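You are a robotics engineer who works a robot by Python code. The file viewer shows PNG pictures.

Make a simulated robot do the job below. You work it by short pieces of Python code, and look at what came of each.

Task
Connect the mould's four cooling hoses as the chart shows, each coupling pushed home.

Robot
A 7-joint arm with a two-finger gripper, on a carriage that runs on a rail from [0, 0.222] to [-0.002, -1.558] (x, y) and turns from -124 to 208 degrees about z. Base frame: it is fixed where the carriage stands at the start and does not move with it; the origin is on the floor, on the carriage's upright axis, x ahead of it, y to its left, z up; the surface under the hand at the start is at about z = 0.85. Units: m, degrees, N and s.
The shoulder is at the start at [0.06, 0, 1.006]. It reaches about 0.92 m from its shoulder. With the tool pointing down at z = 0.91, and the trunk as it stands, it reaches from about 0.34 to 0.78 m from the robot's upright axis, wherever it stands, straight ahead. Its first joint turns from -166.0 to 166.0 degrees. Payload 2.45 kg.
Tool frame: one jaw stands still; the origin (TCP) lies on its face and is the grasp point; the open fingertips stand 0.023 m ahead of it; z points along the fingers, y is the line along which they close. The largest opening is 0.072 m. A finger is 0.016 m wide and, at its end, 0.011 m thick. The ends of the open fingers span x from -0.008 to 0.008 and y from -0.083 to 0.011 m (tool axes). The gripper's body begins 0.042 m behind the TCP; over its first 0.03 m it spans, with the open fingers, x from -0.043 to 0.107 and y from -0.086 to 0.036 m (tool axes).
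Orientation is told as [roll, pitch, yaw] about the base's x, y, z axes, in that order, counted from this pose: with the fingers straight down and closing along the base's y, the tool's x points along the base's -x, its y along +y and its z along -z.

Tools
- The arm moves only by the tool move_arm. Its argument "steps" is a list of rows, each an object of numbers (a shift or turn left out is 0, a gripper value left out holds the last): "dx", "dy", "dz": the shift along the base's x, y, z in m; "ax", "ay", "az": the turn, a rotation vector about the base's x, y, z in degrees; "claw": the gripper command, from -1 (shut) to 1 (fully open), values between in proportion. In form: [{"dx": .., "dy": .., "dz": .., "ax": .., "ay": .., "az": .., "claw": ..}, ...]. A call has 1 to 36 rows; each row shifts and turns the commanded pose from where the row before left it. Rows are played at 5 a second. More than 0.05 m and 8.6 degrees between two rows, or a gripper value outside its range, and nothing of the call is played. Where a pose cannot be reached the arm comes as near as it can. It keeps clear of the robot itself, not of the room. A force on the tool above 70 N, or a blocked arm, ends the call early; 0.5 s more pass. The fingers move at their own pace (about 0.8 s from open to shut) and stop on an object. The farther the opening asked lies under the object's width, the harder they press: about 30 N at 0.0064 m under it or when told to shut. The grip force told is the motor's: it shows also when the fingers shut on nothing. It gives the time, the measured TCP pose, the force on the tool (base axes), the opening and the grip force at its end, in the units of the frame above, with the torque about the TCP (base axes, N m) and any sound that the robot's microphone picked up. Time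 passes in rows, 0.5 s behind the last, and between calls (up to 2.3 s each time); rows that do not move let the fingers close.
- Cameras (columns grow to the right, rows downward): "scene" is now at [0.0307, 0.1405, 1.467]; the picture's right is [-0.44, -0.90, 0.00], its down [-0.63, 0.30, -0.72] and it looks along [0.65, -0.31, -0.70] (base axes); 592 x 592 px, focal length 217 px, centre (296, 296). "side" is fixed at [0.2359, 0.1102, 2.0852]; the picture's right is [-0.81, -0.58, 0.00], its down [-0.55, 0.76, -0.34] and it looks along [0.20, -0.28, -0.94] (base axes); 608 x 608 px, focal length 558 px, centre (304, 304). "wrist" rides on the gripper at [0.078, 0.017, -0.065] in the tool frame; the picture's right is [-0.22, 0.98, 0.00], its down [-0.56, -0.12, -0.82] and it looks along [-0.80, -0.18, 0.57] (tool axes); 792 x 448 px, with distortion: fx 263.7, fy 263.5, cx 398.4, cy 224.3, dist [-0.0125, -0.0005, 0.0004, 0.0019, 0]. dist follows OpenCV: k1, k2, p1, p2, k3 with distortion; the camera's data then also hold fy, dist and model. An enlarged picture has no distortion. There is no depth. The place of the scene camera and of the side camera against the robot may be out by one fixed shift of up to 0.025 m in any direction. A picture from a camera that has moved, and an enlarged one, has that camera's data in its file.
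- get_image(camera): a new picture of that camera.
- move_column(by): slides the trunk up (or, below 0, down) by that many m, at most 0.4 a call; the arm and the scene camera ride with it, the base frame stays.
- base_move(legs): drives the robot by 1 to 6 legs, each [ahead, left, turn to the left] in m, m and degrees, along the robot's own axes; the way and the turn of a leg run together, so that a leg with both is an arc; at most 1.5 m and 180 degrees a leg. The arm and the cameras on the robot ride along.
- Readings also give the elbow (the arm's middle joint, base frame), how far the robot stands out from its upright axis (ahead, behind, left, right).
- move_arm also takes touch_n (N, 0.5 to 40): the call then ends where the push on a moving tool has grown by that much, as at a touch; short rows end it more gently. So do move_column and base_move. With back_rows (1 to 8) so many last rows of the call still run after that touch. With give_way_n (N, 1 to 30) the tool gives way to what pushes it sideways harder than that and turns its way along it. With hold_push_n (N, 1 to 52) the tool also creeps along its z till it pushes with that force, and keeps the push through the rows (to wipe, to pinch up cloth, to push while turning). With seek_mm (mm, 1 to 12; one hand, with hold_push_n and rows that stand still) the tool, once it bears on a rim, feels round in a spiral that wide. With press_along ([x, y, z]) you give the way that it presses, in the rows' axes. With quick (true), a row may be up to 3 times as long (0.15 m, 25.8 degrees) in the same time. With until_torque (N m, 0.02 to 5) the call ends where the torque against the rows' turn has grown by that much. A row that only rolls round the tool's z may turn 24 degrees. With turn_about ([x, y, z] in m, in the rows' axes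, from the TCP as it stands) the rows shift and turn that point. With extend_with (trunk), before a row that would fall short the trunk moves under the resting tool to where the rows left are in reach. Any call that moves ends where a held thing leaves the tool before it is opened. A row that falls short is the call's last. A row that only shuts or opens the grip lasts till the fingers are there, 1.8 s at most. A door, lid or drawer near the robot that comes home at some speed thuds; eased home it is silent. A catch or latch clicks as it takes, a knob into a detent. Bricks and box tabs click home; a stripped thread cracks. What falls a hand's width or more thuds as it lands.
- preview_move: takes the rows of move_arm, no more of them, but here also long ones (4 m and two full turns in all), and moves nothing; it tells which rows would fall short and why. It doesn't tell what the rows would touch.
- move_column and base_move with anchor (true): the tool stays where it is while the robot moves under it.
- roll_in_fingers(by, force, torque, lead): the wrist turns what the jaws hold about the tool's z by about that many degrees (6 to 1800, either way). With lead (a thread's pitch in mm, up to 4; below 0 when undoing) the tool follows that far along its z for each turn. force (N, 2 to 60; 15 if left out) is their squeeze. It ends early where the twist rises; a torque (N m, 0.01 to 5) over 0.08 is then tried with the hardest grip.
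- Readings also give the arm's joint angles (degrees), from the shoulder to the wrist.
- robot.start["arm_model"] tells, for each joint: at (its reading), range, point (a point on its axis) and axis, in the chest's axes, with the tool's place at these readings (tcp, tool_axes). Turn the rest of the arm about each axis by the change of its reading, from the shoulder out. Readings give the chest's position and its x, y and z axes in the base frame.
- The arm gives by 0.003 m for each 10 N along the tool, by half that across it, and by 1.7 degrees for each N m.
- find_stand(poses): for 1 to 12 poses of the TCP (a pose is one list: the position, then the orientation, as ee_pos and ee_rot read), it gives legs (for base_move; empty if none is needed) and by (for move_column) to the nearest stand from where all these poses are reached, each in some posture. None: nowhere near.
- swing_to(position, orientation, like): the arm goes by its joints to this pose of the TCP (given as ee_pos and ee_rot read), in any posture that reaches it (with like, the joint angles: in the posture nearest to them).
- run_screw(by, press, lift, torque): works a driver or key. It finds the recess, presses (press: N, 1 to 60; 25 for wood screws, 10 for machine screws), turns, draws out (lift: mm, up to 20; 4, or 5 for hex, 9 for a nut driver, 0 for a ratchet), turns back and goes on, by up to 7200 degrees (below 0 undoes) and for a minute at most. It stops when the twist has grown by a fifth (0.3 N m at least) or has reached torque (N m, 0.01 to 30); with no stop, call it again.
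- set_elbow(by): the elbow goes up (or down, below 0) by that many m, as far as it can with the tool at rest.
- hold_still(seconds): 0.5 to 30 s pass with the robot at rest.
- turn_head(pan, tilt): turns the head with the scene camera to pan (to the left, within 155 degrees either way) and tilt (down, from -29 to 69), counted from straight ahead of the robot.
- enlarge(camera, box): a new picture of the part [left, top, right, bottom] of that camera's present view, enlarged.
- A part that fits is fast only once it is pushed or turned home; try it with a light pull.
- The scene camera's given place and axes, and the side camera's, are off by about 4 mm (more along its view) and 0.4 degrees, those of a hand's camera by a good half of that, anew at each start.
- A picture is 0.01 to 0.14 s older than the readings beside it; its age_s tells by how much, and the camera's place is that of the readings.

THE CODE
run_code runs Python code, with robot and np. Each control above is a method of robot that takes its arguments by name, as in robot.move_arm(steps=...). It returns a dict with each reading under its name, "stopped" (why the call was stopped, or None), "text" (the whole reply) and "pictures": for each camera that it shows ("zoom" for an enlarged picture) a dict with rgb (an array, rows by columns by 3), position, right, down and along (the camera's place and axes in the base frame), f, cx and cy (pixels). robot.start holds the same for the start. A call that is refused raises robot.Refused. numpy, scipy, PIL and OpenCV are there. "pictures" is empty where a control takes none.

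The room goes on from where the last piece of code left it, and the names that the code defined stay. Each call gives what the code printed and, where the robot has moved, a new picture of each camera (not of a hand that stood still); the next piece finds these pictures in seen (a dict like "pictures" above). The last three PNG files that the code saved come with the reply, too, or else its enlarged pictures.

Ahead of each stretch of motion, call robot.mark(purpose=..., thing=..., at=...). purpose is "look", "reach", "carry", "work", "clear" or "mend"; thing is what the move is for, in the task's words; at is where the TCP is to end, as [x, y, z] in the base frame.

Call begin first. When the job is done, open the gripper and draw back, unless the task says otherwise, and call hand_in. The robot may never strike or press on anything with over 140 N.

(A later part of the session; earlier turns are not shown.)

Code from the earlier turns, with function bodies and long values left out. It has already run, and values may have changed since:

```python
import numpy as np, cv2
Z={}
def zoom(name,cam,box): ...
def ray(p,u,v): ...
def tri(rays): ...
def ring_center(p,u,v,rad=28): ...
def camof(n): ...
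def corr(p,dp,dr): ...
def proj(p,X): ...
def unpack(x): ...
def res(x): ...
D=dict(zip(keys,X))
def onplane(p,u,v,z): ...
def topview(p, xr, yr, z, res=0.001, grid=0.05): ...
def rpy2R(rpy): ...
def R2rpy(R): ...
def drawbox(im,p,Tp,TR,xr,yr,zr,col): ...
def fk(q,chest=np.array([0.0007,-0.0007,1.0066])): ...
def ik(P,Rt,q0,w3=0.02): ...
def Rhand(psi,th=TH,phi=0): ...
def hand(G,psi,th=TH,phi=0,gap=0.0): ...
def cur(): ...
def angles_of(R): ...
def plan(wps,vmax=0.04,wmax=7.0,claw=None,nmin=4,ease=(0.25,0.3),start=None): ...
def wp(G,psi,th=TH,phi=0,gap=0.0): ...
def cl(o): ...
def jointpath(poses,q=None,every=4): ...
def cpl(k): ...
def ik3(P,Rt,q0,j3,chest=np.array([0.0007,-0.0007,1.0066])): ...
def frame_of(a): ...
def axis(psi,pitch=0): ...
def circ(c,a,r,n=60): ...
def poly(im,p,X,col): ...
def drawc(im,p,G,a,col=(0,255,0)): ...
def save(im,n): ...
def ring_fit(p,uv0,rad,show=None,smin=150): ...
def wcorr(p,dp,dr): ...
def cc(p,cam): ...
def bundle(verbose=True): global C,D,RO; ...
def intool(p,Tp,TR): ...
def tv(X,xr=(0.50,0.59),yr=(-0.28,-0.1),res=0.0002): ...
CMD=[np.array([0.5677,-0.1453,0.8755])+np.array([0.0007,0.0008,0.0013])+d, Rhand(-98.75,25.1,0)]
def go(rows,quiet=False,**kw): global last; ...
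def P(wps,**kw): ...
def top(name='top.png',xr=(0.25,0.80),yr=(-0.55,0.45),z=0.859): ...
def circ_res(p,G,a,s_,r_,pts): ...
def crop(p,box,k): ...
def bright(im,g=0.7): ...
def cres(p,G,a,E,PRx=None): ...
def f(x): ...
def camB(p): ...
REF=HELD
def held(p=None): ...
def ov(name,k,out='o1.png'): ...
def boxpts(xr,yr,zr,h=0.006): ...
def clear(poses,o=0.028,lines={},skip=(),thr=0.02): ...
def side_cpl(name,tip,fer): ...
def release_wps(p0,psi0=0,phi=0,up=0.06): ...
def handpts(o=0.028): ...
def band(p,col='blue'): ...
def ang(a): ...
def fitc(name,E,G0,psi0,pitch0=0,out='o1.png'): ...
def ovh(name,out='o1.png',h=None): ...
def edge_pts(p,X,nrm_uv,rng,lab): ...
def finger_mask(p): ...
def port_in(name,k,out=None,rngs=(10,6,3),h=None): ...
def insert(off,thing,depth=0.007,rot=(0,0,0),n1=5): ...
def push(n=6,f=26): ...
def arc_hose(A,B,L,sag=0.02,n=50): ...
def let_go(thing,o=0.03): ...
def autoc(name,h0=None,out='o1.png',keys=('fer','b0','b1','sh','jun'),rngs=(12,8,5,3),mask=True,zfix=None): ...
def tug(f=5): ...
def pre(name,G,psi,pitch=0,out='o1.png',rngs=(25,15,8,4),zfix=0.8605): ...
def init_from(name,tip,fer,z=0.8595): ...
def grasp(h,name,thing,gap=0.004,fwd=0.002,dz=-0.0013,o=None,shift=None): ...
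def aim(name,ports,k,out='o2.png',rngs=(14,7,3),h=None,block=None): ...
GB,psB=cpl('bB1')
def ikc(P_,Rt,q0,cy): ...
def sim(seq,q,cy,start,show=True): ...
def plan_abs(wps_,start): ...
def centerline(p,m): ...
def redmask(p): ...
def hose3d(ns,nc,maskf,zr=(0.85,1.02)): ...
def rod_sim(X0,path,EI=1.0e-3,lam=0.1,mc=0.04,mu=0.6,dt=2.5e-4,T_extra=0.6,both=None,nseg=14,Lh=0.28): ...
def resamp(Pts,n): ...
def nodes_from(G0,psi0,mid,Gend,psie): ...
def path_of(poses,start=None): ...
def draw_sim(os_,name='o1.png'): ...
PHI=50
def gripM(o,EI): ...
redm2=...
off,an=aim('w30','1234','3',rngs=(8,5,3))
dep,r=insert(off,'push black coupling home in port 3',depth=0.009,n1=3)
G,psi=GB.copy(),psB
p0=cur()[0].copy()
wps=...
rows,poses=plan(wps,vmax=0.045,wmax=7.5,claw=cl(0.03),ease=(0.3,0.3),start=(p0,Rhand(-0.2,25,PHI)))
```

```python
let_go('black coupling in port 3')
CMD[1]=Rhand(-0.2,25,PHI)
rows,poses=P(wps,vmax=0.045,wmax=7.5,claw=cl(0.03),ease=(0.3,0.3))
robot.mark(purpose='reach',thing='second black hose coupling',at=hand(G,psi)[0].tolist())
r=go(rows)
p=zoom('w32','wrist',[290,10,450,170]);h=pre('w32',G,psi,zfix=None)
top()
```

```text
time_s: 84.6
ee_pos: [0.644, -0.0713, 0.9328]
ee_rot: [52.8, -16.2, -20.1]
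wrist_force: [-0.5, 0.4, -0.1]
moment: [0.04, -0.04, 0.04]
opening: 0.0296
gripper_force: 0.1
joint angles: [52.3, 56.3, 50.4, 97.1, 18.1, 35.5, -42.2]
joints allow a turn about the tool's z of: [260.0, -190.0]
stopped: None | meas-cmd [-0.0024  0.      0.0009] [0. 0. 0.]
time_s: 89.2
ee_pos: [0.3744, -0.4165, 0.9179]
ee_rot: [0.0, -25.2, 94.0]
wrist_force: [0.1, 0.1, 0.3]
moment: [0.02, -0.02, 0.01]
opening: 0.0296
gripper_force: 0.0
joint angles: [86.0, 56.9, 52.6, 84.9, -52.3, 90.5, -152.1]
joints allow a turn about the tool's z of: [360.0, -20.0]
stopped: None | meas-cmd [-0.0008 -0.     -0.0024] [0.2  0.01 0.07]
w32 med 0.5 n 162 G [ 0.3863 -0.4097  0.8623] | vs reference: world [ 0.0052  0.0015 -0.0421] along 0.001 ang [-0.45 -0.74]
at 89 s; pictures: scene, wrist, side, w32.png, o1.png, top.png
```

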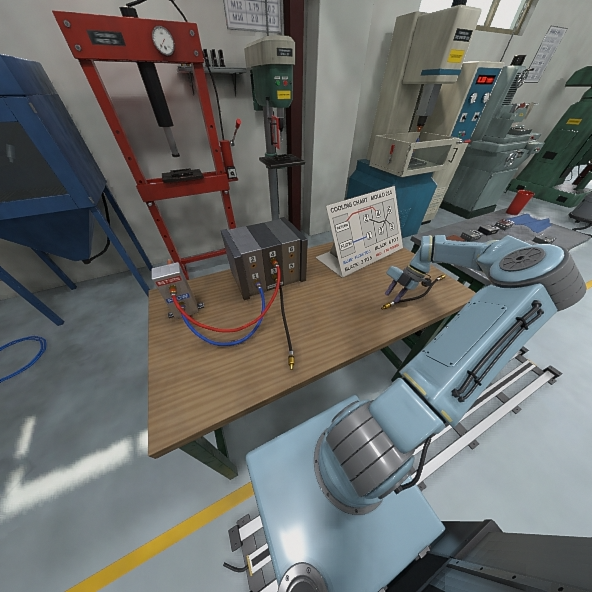

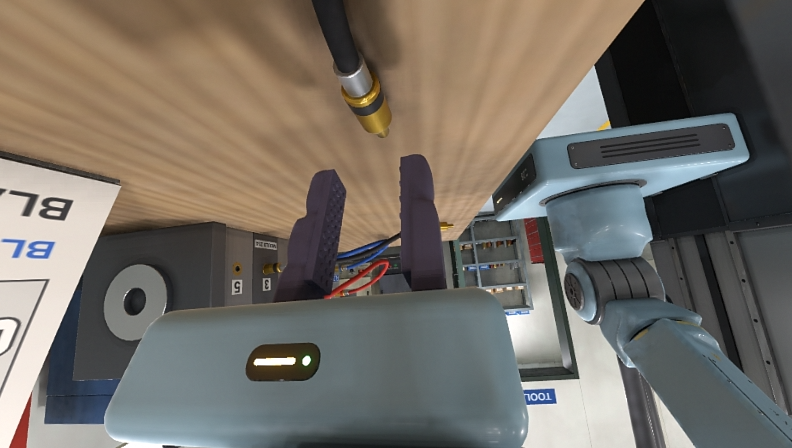

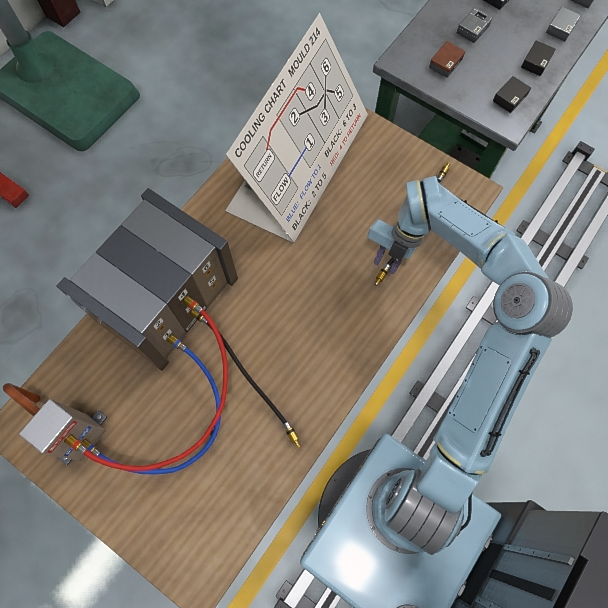

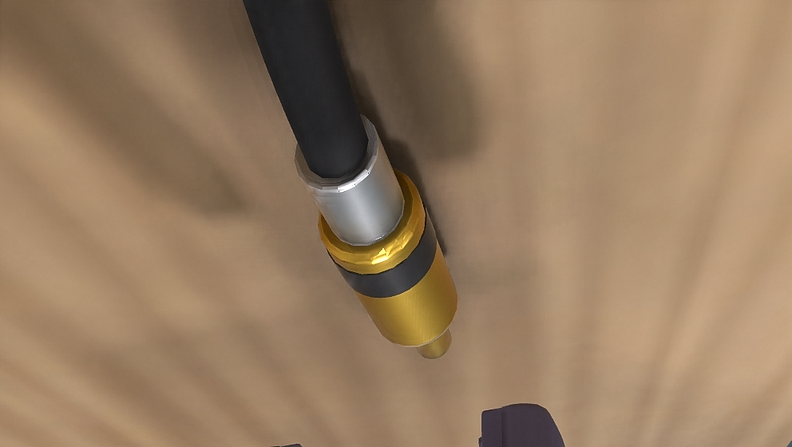

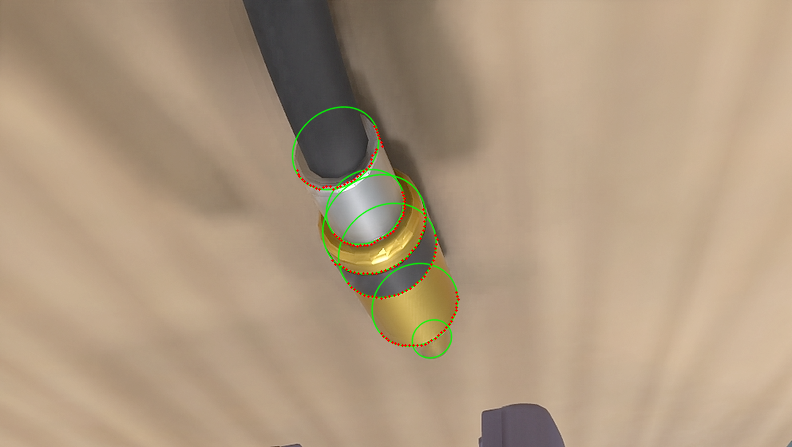

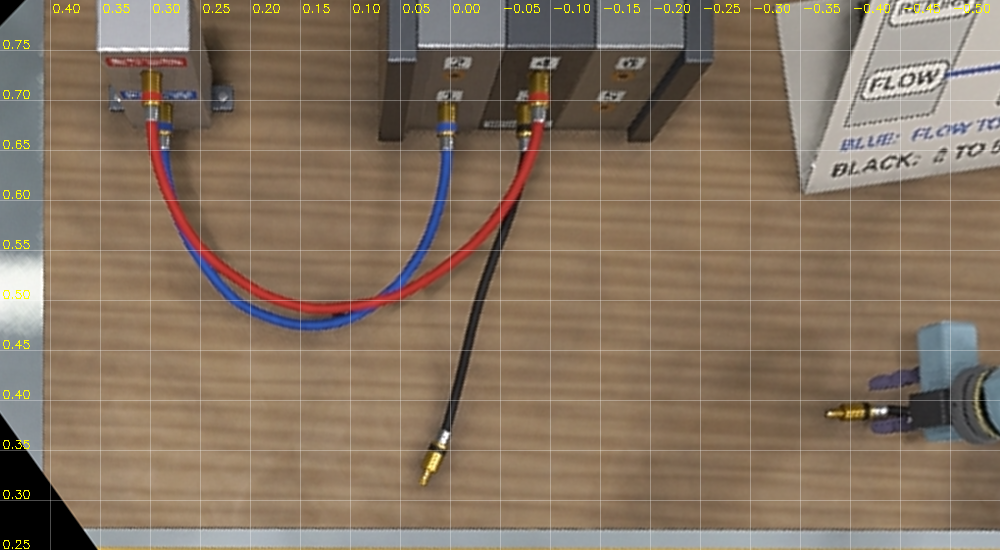

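```python
r=grasp(h,'w32','second black hose coupling',gap=0.003,fwd=0.0005)
p=zoom('w33','wrist',[330,120,450,230]);HELD=autoc('w33',(REF[0]+0.001*REF[1],REF[1]),rngs=(14,8,5,3))
w=[wp((0.392,-0.385,0.94),86),wp((0.46,-0.28,1.12),35,28),wp((0.535,-0.18,1.16),-11,28),wp((0.575,-0.18,1.01),-9),wp((0.595,-0.16,0.935),-4),wp((0.622,-0.1403,0.9155),-0.2)]
rows,poses=P(w,vmax=0.034,wmax=7,ease=(0.15,0.33))
print(len(rows));jointpath(poses)
hoseA=resamp(np.array([D['3'],D['3']-[0.043,0,0],(0.56,-0.052,0.905),(0.5,-0.032,0.888),(0.43,-0.012,0.87),(0.37,0.005,0.861),(0.315,0.028,0.859)]),60)
clear(poses,0.017,{'red':(redm2,0.0065),'A':(hoseA,0.0065)},thr=0.03)
XB=nodes_from((0.387,-0.408,0.86),93.9,(0.372,-0.56,0.856),(0.413,-0.73,0.86),-84)
for mc in(0.02,0.03):
    o=rod_sim(XB,path_of(poses),EI=3.2e-3,mc=mc,dt=1.5e-4);print(mc,'tail',o[-1][-2].round(3),np.round(ang((o[-1][-1]-o[-1][-2])/0.033),0),'minx',o[:,:,0].min().round(3))
draw_sim([o],'o2.png')
```

```text
target G [ 0.3873 -0.4064  0.8606] dpsi -0.4 pitch -0.7
time_s: 90.5
ee_pos: [0.3772, -0.4137, 0.8777]
ee_rot: [0.0, -25.2, 93.4]
wrist_force: [-0.4, 0.3, 0.0]
moment: [-0.03, -0.01, 0.0]
opening: 0.0169
gripper_force: 25.3
joint angles: [85.1, 60.3, 50.9, 86.0, -52.3, 85.2, -149.1]
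joints allow a turn about the tool's z of: [360.0, -30.0]
stopped: None | meas-cmd [-0.0016  0.0008  0.0007] [ 0.2   0.01 -0.08]
w33 med 0.48 n 102 G [ 0.3847 -0.4059  0.8609] | vs reference: world [ 0.      0.0022 -0.0019] along 0.0022 ang [-0.09  0.24]
31
0 [ 0.379 -0.413  0.882] [  85.   59.   50.   86.  -51.   85. -149.] 0.0
4 [ 0.388 -0.382  0.981] [  83.   44.   45.   90.  -35.   85. -145.] 0.0
8 [ 0.419 -0.325  1.087] [  80.   28.   41.   94.  -13.   81. -125.] 0.0
12 [ 0.457 -0.264  1.143] [ 70.  15.  33.  99.   2.  68. -96.] 0.0
16 [ 0.496 -0.201  1.167] [ 52.   8.  25. 103.   0.  54. -52.] 0.0
20 [ 0.551 -0.171  1.113] [ 37.  14.  19. 104. -13.  42. -19.] 0.0
24 [ 0.576 -0.167  0.993] [ 32.  26.  16. 109. -12.  24. -13.] 0.0
28 [ 0.607 -0.138  0.936] [ 27.  34.  15. 108. -12.  18. -13.] 0.0
30 [ 0.614 -0.133  0.932] [ 26.  35.  15. 106. -12.  18. -13.] 0.0
{('ffix', 'table'): (0.0072, 0), ('fmov', 'table'): (0.0072, 0)}
0.02 tail [ 0.298 -0.13   0.86 ] [178.  -7.] minx 0.246
0.03 tail [ 0.299 -0.159  0.86 ] [-176.   -6.] minx 0.266
at 91 s; pictures: scene, wrist, side, w33.png, o1.png, o2.png
```

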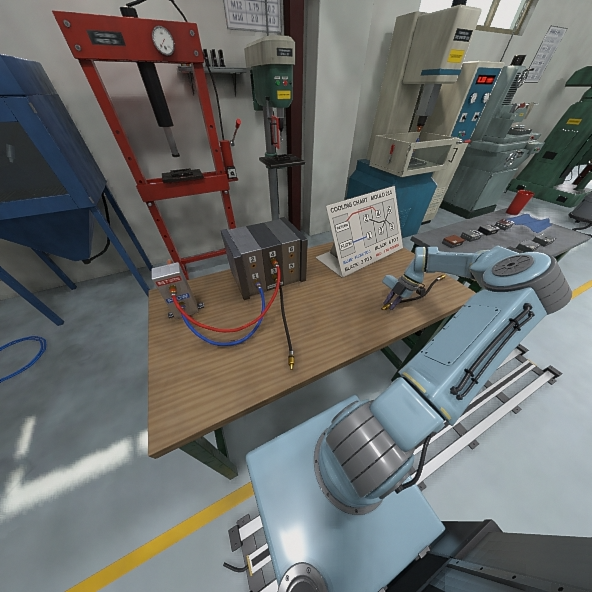

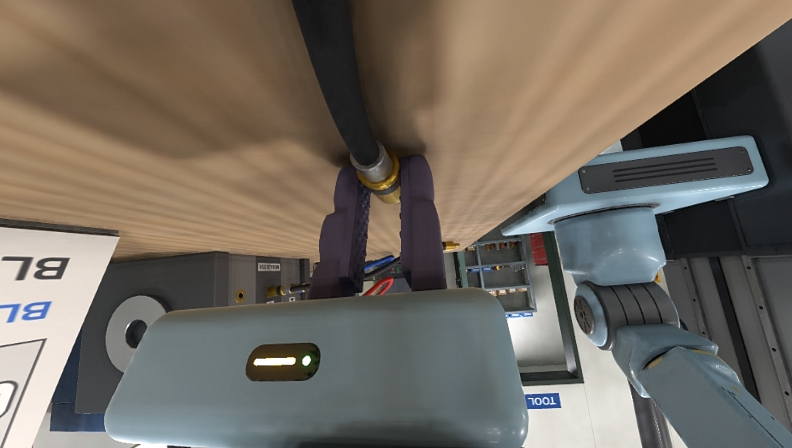

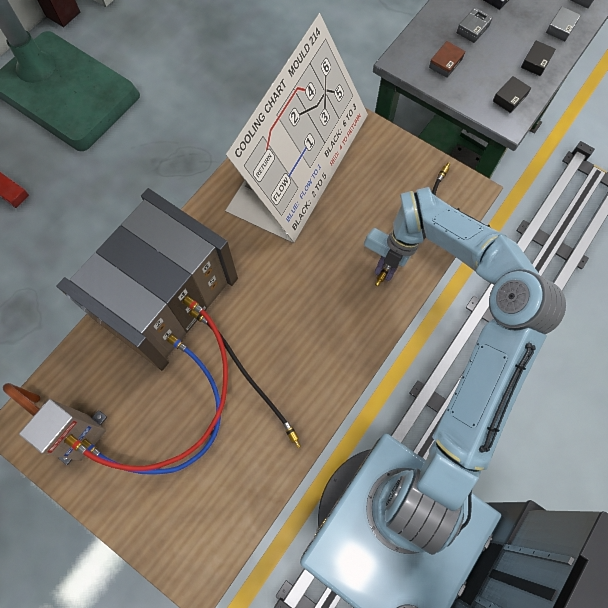

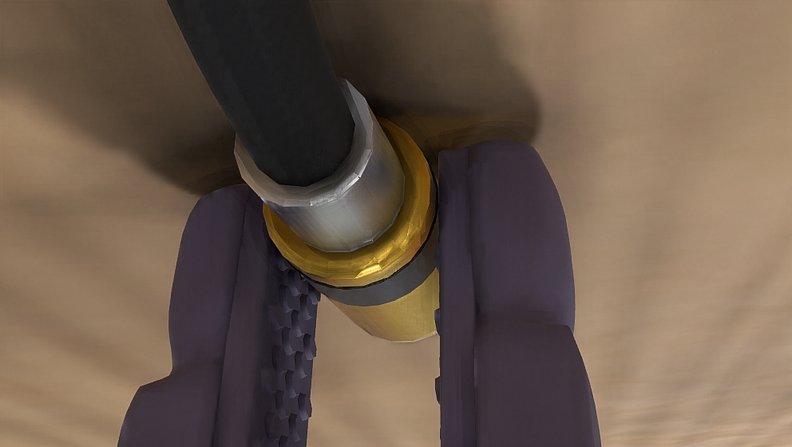

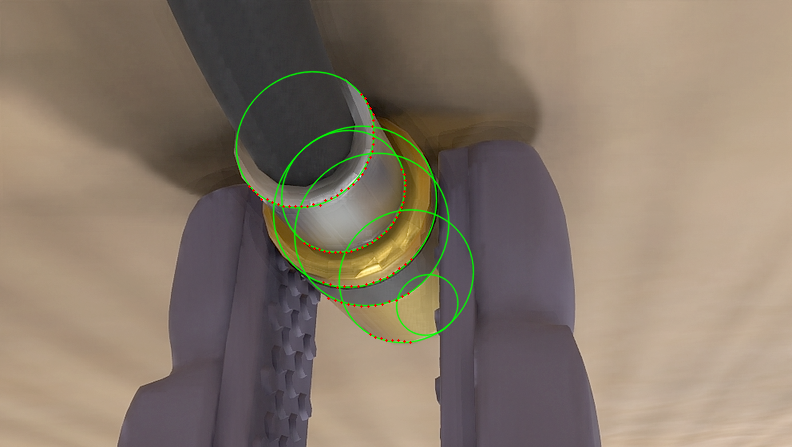

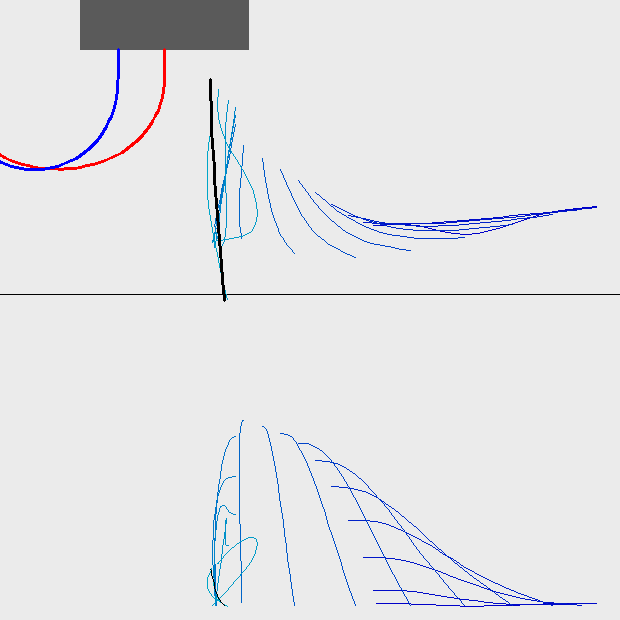

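```python
for apx,apy,aps in[(0.47,-0.13,-12),(0.48,-0.15,-20),(0.49,-0.115,-10)]:
    w=[wp((0.392,-0.385,0.94),86),wp((0.435,-0.27,1.115),38,28),wp((apx,apy,1.15),aps,28),wp((0.55,apy*0.5-0.075,1.03),aps*0.7),wp((0.59,-0.145,0.94),-3),wp((0.622,-0.1403,0.9155),-0.2)]
    rows,poses=P(w,vmax=0.034,wmax=7,ease=(0.15,0.33));print(apx,apy,aps,len(rows));clear(poses,0.017,{'red':(redm2,0.0065),'A':(hoseA,0.0065)},thr=0.03);os_=[]
    for mc in(0.015,0.03):
        o=rod_sim(XB,path_of(poses),EI=3.2e-3,mc=mc,dt=1.2e-4);os_.append(o);print(mc,'tail',o[-1][-2].round(3),np.round(ang((o[-1][-1]-o[-1][-2])/0.033),0),'minx',o[:,:,0].min().round(3))
    draw_sim(os_,f'o{[0.47,0.48,0.49].index(apx)+1}.png')
```

```text
0.47 -0.13 -12 31
{('ffix', 'table'): (0.0073, 0), ('fmov', 'table'): (0.0073, 0)}
0.015 tail [ 0.301 -0.098  0.86 ] [168.  -7.] minx 0.245
0.03 tail [ 0.299 -0.111  0.86 ] [172.  -7.] minx 0.241
0.48 -0.15 -20 32
{('ffix', 'table'): (0.0072, 0), ('fmov', 'table'): (0.0072, 0)}
0.015 tail [ 0.304 -0.082  0.86 ] [164.  -7.] minx 0.249
0.03 tail [ 0.299 -0.114  0.86 ] [173.  -6.] minx 0.254
0.49 -0.115 -10 31
{('ffix', 'table'): (0.0072, 0), ('fmov', 'table'): (0.0072, 0)}
0.015 tail [ 0.304 -0.086  0.86 ] [165.  -7.] minx 0.246
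0.03 tail [ 0.301 -0.096  0.86 ] [168.  -7.] minx 0.242
at 91 s; pictures: o1.png, o2.png, o3.png
```

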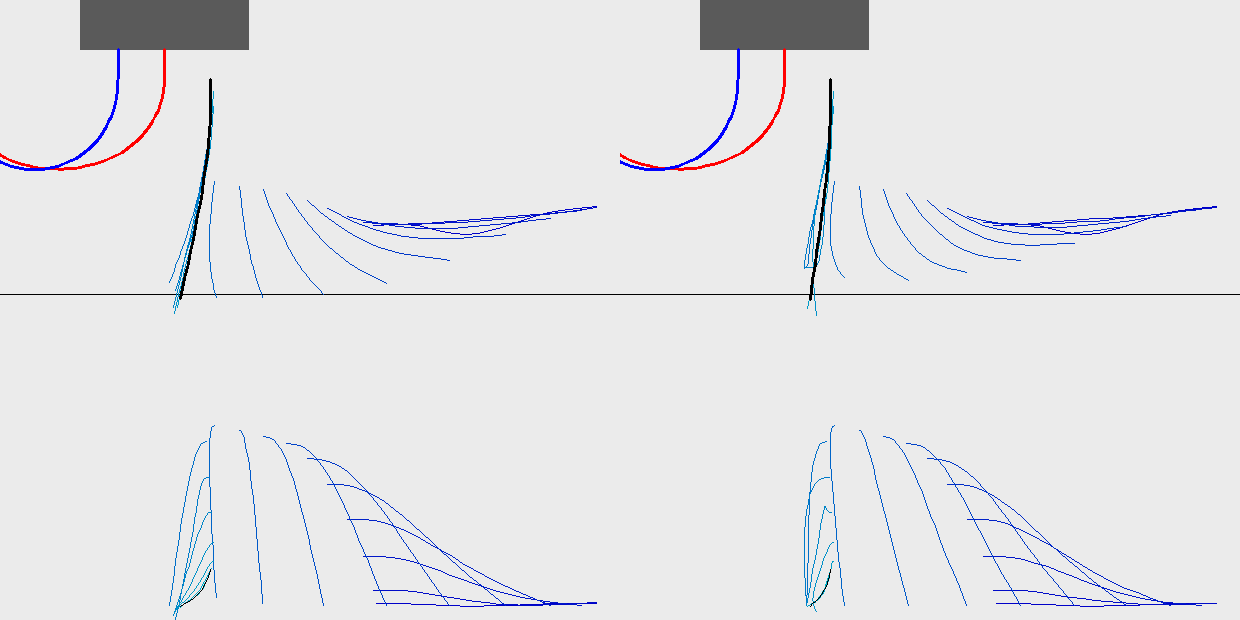

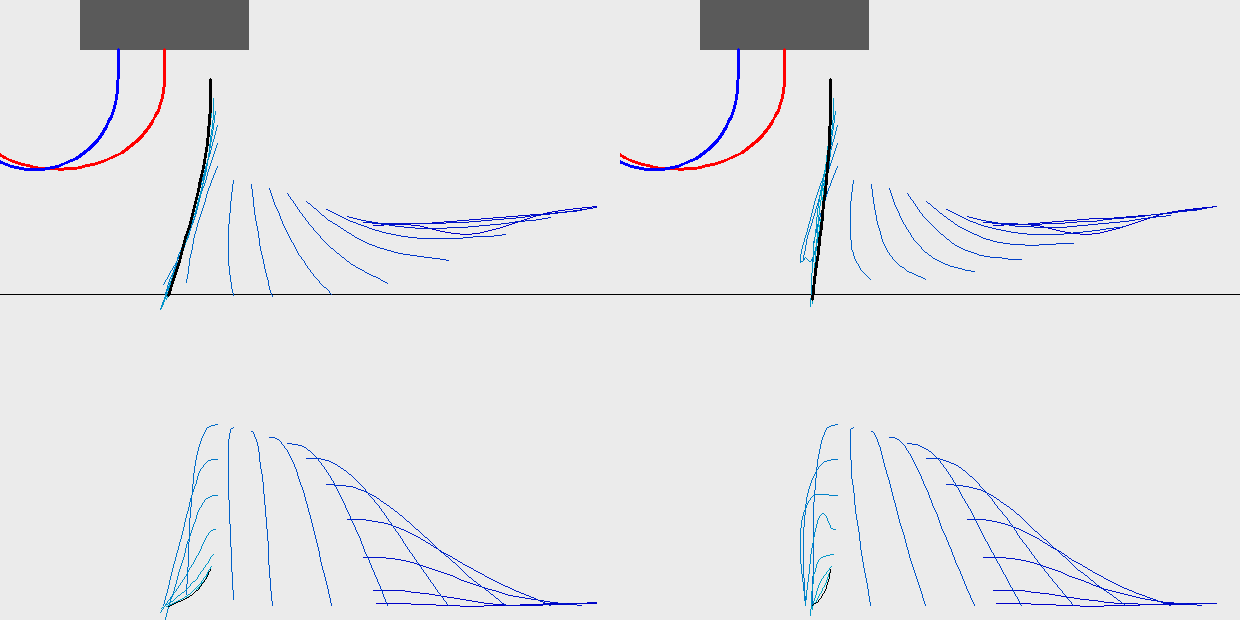

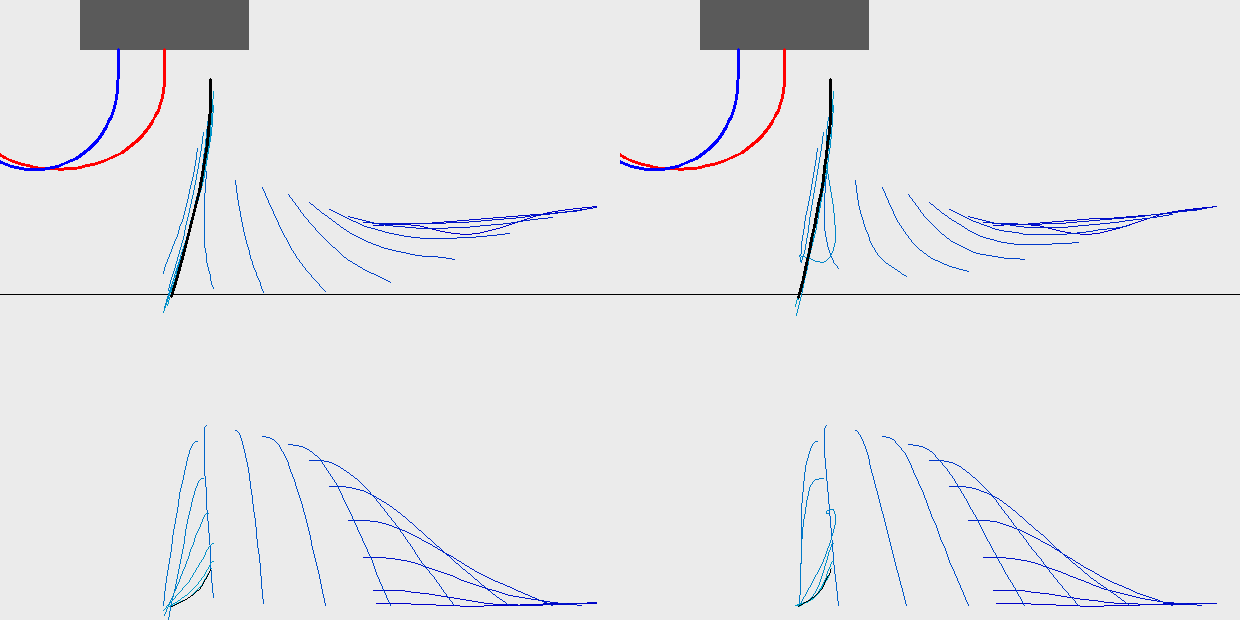

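```python
w=[wp((0.392,-0.385,0.94),86),wp((0.44,-0.275,1.11),38,28),wp((0.495,-0.15,1.145),-10,28)]
rows,poses=P(w,vmax=0.034,wmax=7,ease=(0.2,0.3));print(len(rows))
robot.mark(purpose='carry',thing='second black hose coupling to port 5',at=hand((0.653,-0.1406,0.916),0)[0].tolist())
r=go(rows)
p=zoom('w34','wrist',[330,120,450,230]);HELD=autoc('w34',HELD,rngs=(12,8,5,3))
p=zoom('s13','side',[260,340,380,460]);p=zoom('c13','scene',[270,270,390,390])
```

```text
21
time_s: 95.1
ee_pos: [0.4875, -0.1404, 1.1601]
ee_rot: [-0.1, -28.2, -9.8]
wrist_force: [0.8, -0.8, -1.1]
moment: [-0.01, -0.03, 0.03]
opening: 0.0164
gripper_force: 29.6
joint angles: [74.3, 3.5, 56.7, 110.8, -10.4, 45.8, -21.4]
joints allow a turn about the tool's z of: [190.0, -190.0]
stopped: None | meas-cmd [-0.0005  0.0008 -0.0008] [-0.12 -0.18  0.15]
w34 med 0.47 n 101 G [ 0.4946 -0.1505  1.144 ] | vs reference: world [ 0.0014 -0.0002 -0.0017] along 0.0013 ang [0.01 0.78]
at 96 s; pictures: scene, wrist, side, o1.png, s13.png, c13.png
```

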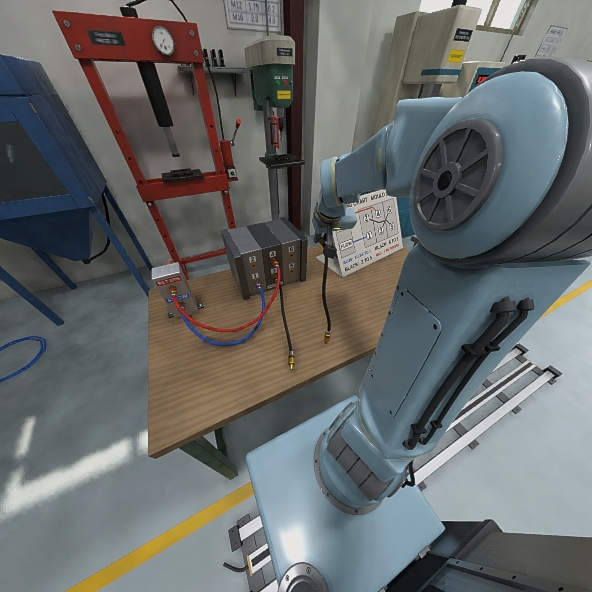

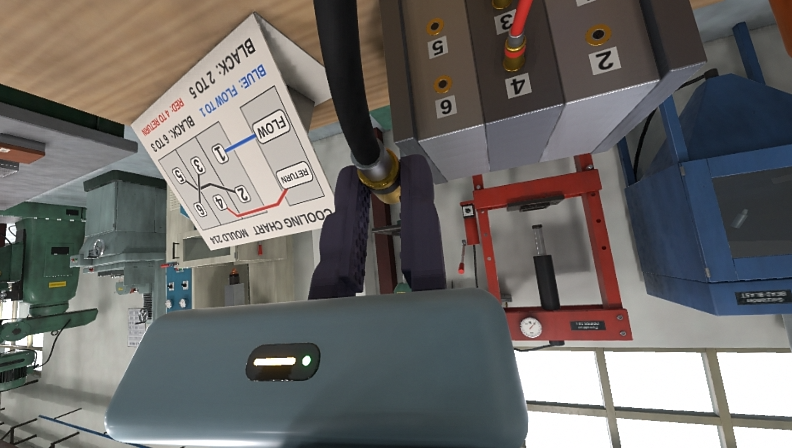

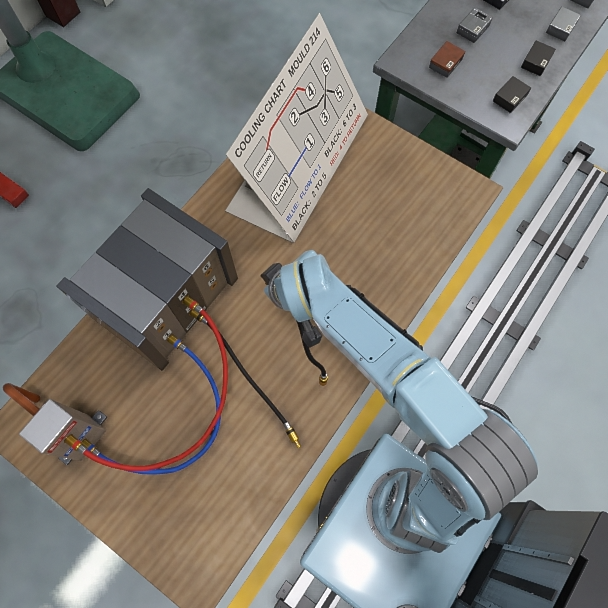

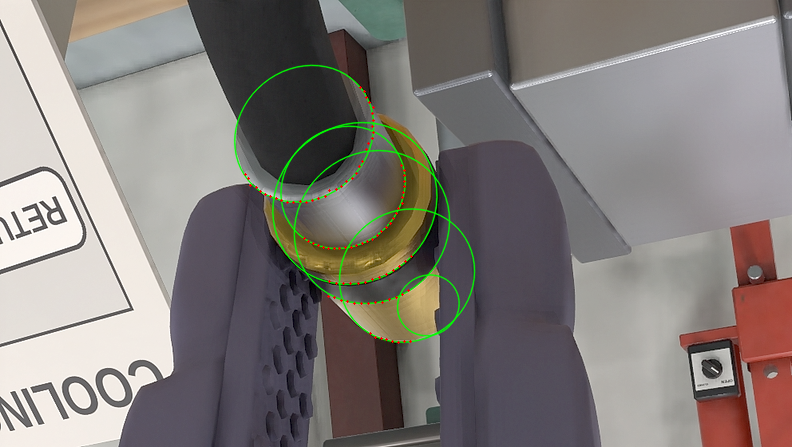

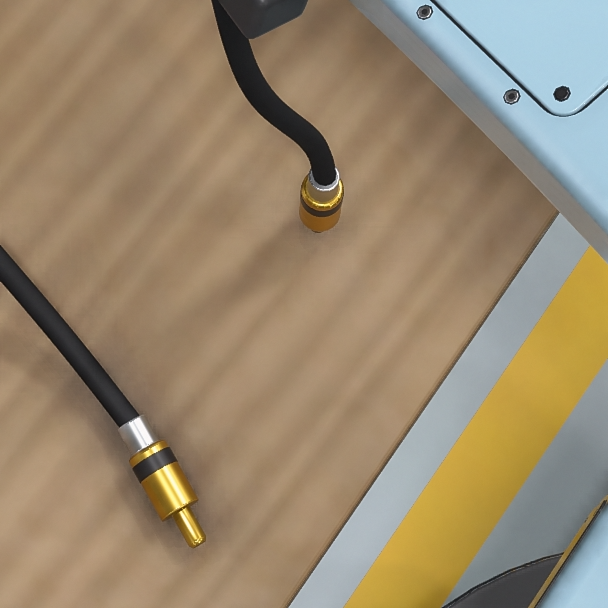

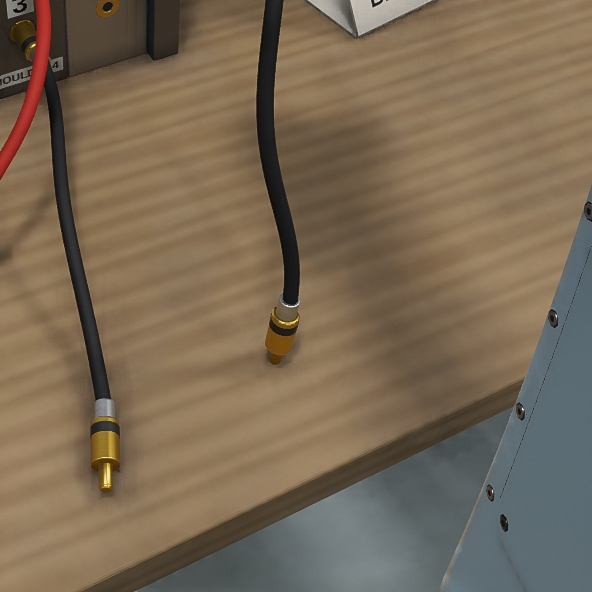

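```python
tp=tri([ray(cc(Z['s13'],'side'),318,228),ray(cc(Z['c13'],'scene'),275,360)]);fe=tri([ray(cc(Z['s13'],'side'),324,180),ray(cc(Z['c13'],'scene'),290,302)]);print(tp,fe,ang((tp[0]-fe[0])/np.linalg.norm(tp[0]-fe[0])))
print(side_cpl('s13',(198,543),(131,422)))
w=[wp((0.54,-0.146,1.09),-9,26),wp((0.58,-0.143,1.0),-6),wp((0.60,-0.141,0.937),-2),wp((0.6215,-0.1403,0.917),-0.2,24.5)]
rows,poses=P(w,vmax=0.028,wmax=7,ease=(0.2,0.4));print(len(rows));jointpath(poses);clear(poses,0.017,{'red':(redm2,0.0065),'A':(hoseA,0.0065)},thr=0.03)
```

```text
(array([ 0.3504, -0.1104,  0.8564]), [np.float64(0.0007544446539872382), np.float64(0.0007544446539871102)]) (array([ 0.3552, -0.1186,  0.9086]), [np.float64(0.0007079357301900055), np.float64(0.0007079357301900895)]) (np.float64(120.31614129893202), np.float64(-79.65271953062295))
(array([0.345 , 0.0152, 0.86  ]), np.float64(155.34032591834833), np.float64(0.05734275702610529))
13
0 [ 0.493 -0.141  1.156] [ 71.   5.  55. 111. -13.  46. -19.] 0.0
4 [ 0.549 -0.136  1.076] [ 50.  18.  42. 109. -29.  37.  -0.] 0.0
8 [ 0.584 -0.134  0.978] [ 39.  29.  31. 111. -35.  24.   8.] 0.0
12 [ 0.614 -0.133  0.933] [ 35.  37.  27. 106. -36.  22.   6.] 0.0
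{}
at 96 s; pictures: none, as the robot has not moved
```

```python
r=go(rows)
p=zoom('w35','wrist',[330,120,450,230]);HELD=autoc('w35',HELD,rngs=(10,6,4,3))
off1,an=port_in('w35','5','o1.png',rngs=(14,7,3))
p=zoom('w36','wrist',[370,110,680,290])
off,an=aim('w36','135','5',rngs=(8,5,3))
top()
```

```text
time_s: 98.5
ee_pos: [0.6137, -0.131, 0.9327]
ee_rot: [-0.3, -24.7, -0.1]
wrist_force: [0.9, -1.1, -0.8]
moment: [0.0, -0.01, 0.01]
opening: 0.0164
gripper_force: 29.4
joint angles: [38.0, 38.0, 32.1, 106.2, -46.6, 23.1, 14.7]
joints allow a turn about the tool's z of: [270.0, -200.0]
stopped: None | meas-cmd [-0.0004  0.0018 -0.0007] [-0.27 -0.2  -0.02]
w35 med 0.46 n 103 G [ 0.6213 -0.1393  0.9162] | vs reference: world [ 0.0015  0.0001 -0.0019] along 0.0015 ang [0.08 1.11]
5 n 9 med 0.1 seen-model [0.     0.0022 0.0009] port-tip [0.0161 0.0009 0.0006] heading,pitch [-0.12  0.82]
cam corr [ 0.0007 -0.002  -0.001 ] [ 0.02  0.02 -0.07] {'1': 23, '3': 32, '5': 5} med 0.19 
port-tip [0.0155 0.001  0.0007] heading,pitch [-0.19  0.8 ]
at 99 s; pictures: scene, wrist, side, w36.png, o2.png, top.png
```

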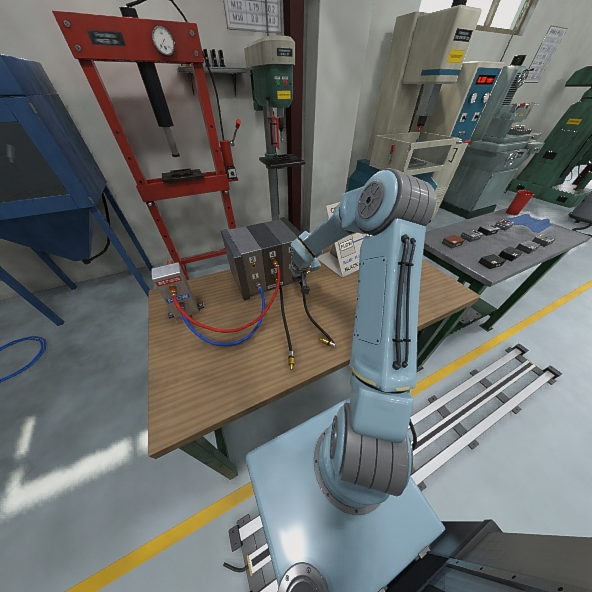

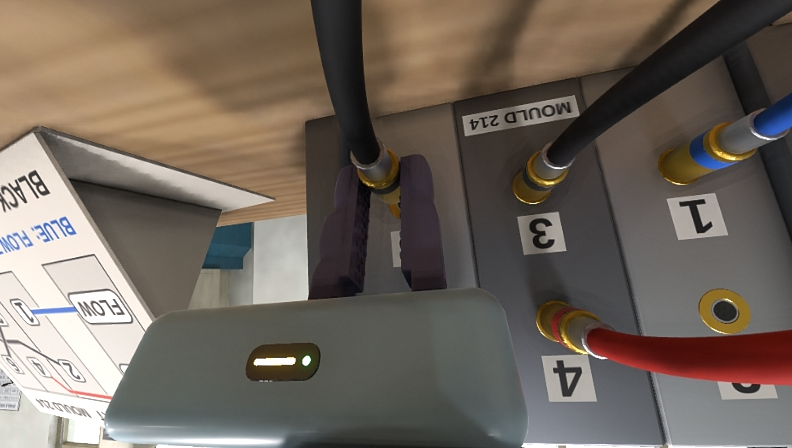

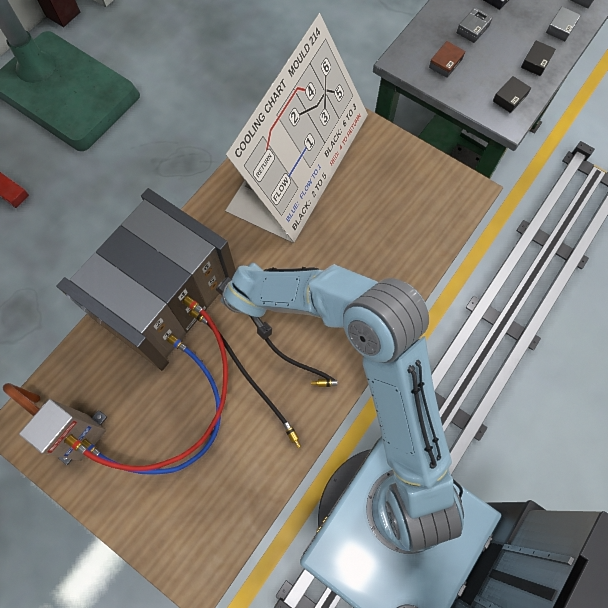

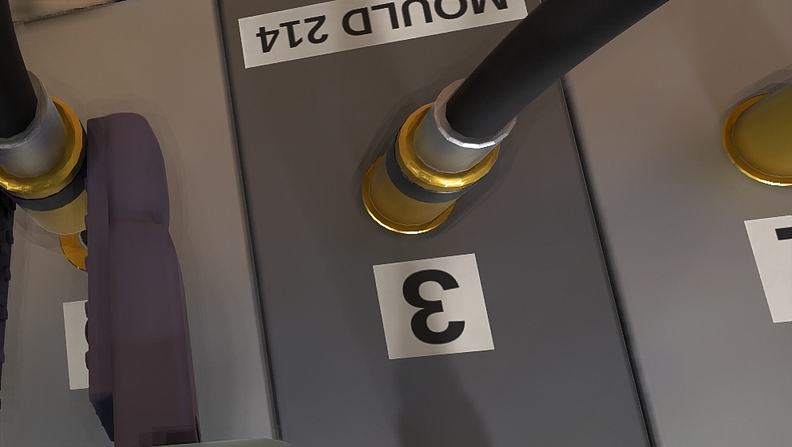

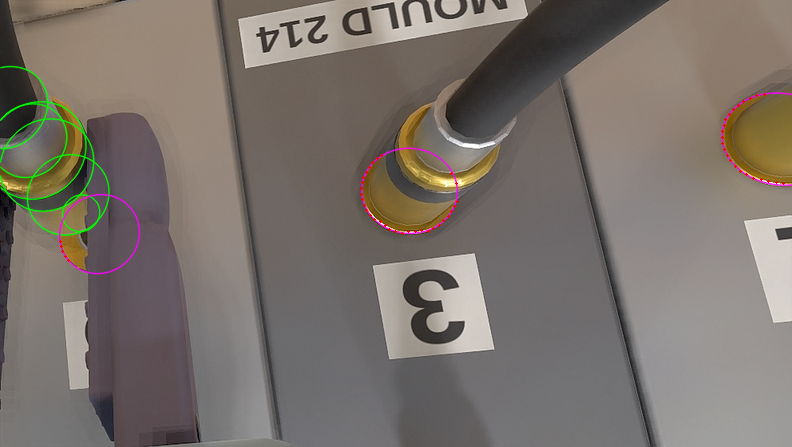

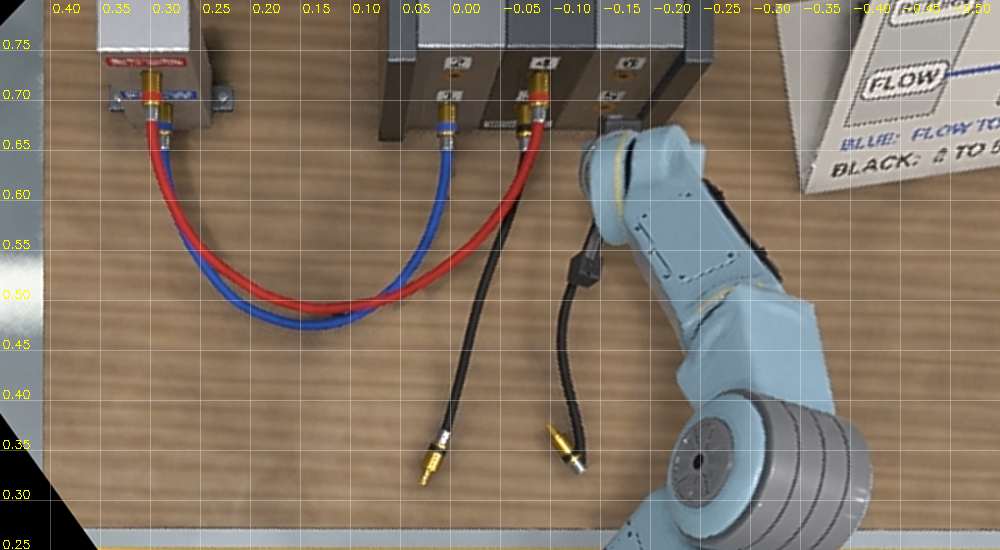

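```python
p=zoom('s14','side',[270,330,372,432]);p=zoom('c14','scene',[295,305,355,365])
```

```text
at 99 s; pictures: s14.png, c14.png
```

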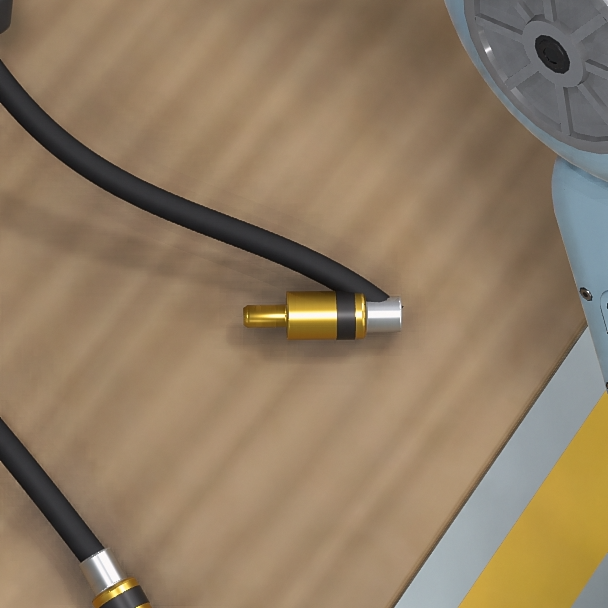

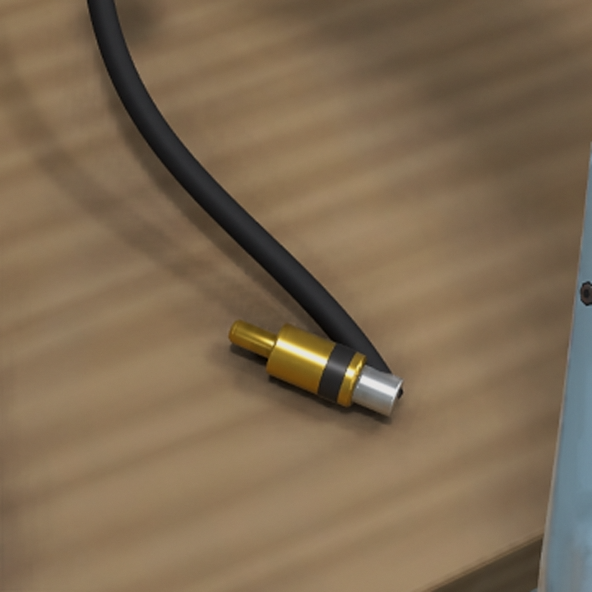

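```python
dep,r=insert(np.array([0.0157,0.001,0.0009]),'push black coupling home in port 5',depth=0.009,n1=3)
if dep>0.0045:
    r=push()
    if 'snap' in r['text']: r=tug()
p=zoom('w37','wrist',[330,120,450,230]);p=zoom('s15','side',[265,330,367,432]);p=zoom('c15','scene',[295,305,355,365])
```

```text
time_s: 100.4
ee_pos: [0.6368, -0.1306, 0.9326]
ee_rot: [-0.2, -24.5, -0.1]
wrist_force: [-4.4, 1.3, -1.5]
moment: [0.06, 0.04, 0.05]
opening: 0.0164
gripper_force: 30.5
joint angles: [36.8, 40.5, 32.7, 101.1, -46.4, 26.8, 12.2]
joints allow a turn about the tool's z of: [260.0, -200.0]
stopped: None | meas-cmd [-0.002   0.0012 -0.0017] [-0.18  0.    0.02]
depth now 0.007400000000000011
time_s: 101.9
ee_pos: [0.646, -0.1303, 0.9338]
ee_rot: [-0.1, -24.0, -0.4]
wrist_force: [-12.8, 3.0, 0.1]
mean force: [-12.84, 3.04, 0.54]
moment: [0.06, 0.23, -0.02]
opening: 0.0164
gripper_force: 30.2
joint angles: [36.1, 41.7, 32.8, 98.8, -46.2, 28.9, 11.0]
joints allow a turn about the tool's z of: [260.0, -190.0]
heard: snap
stopped: None | meas-cmd [0. 0. 0.] [0. 0. 0.]
advance [0.0092 0.0003 0.0012]
time_s: 103.0
ee_pos: [0.6461, -0.1306, 0.9335]
ee_rot: [-0.2, -24.6, 0.0]
wrist_force: [3.4, 3.7, 0.4]
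moment: [0.05, -0.05, 0.12]
opening: 0.0164
gripper_force: 29.9
joint angles: [36.4, 41.4, 32.8, 99.4, -46.2, 27.7, 11.2]
joints allow a turn about the tool's z of: [260.0, -200.0]
stopped: None | meas-cmd [ 0.0069 -0.0003 -0.0003] [-0.09 -0.6   0.36]
moved [ 0.0001 -0.0003 -0.0003]
at 103 s; pictures: scene, wrist, side, w37.png, s15.png, c15.png
```

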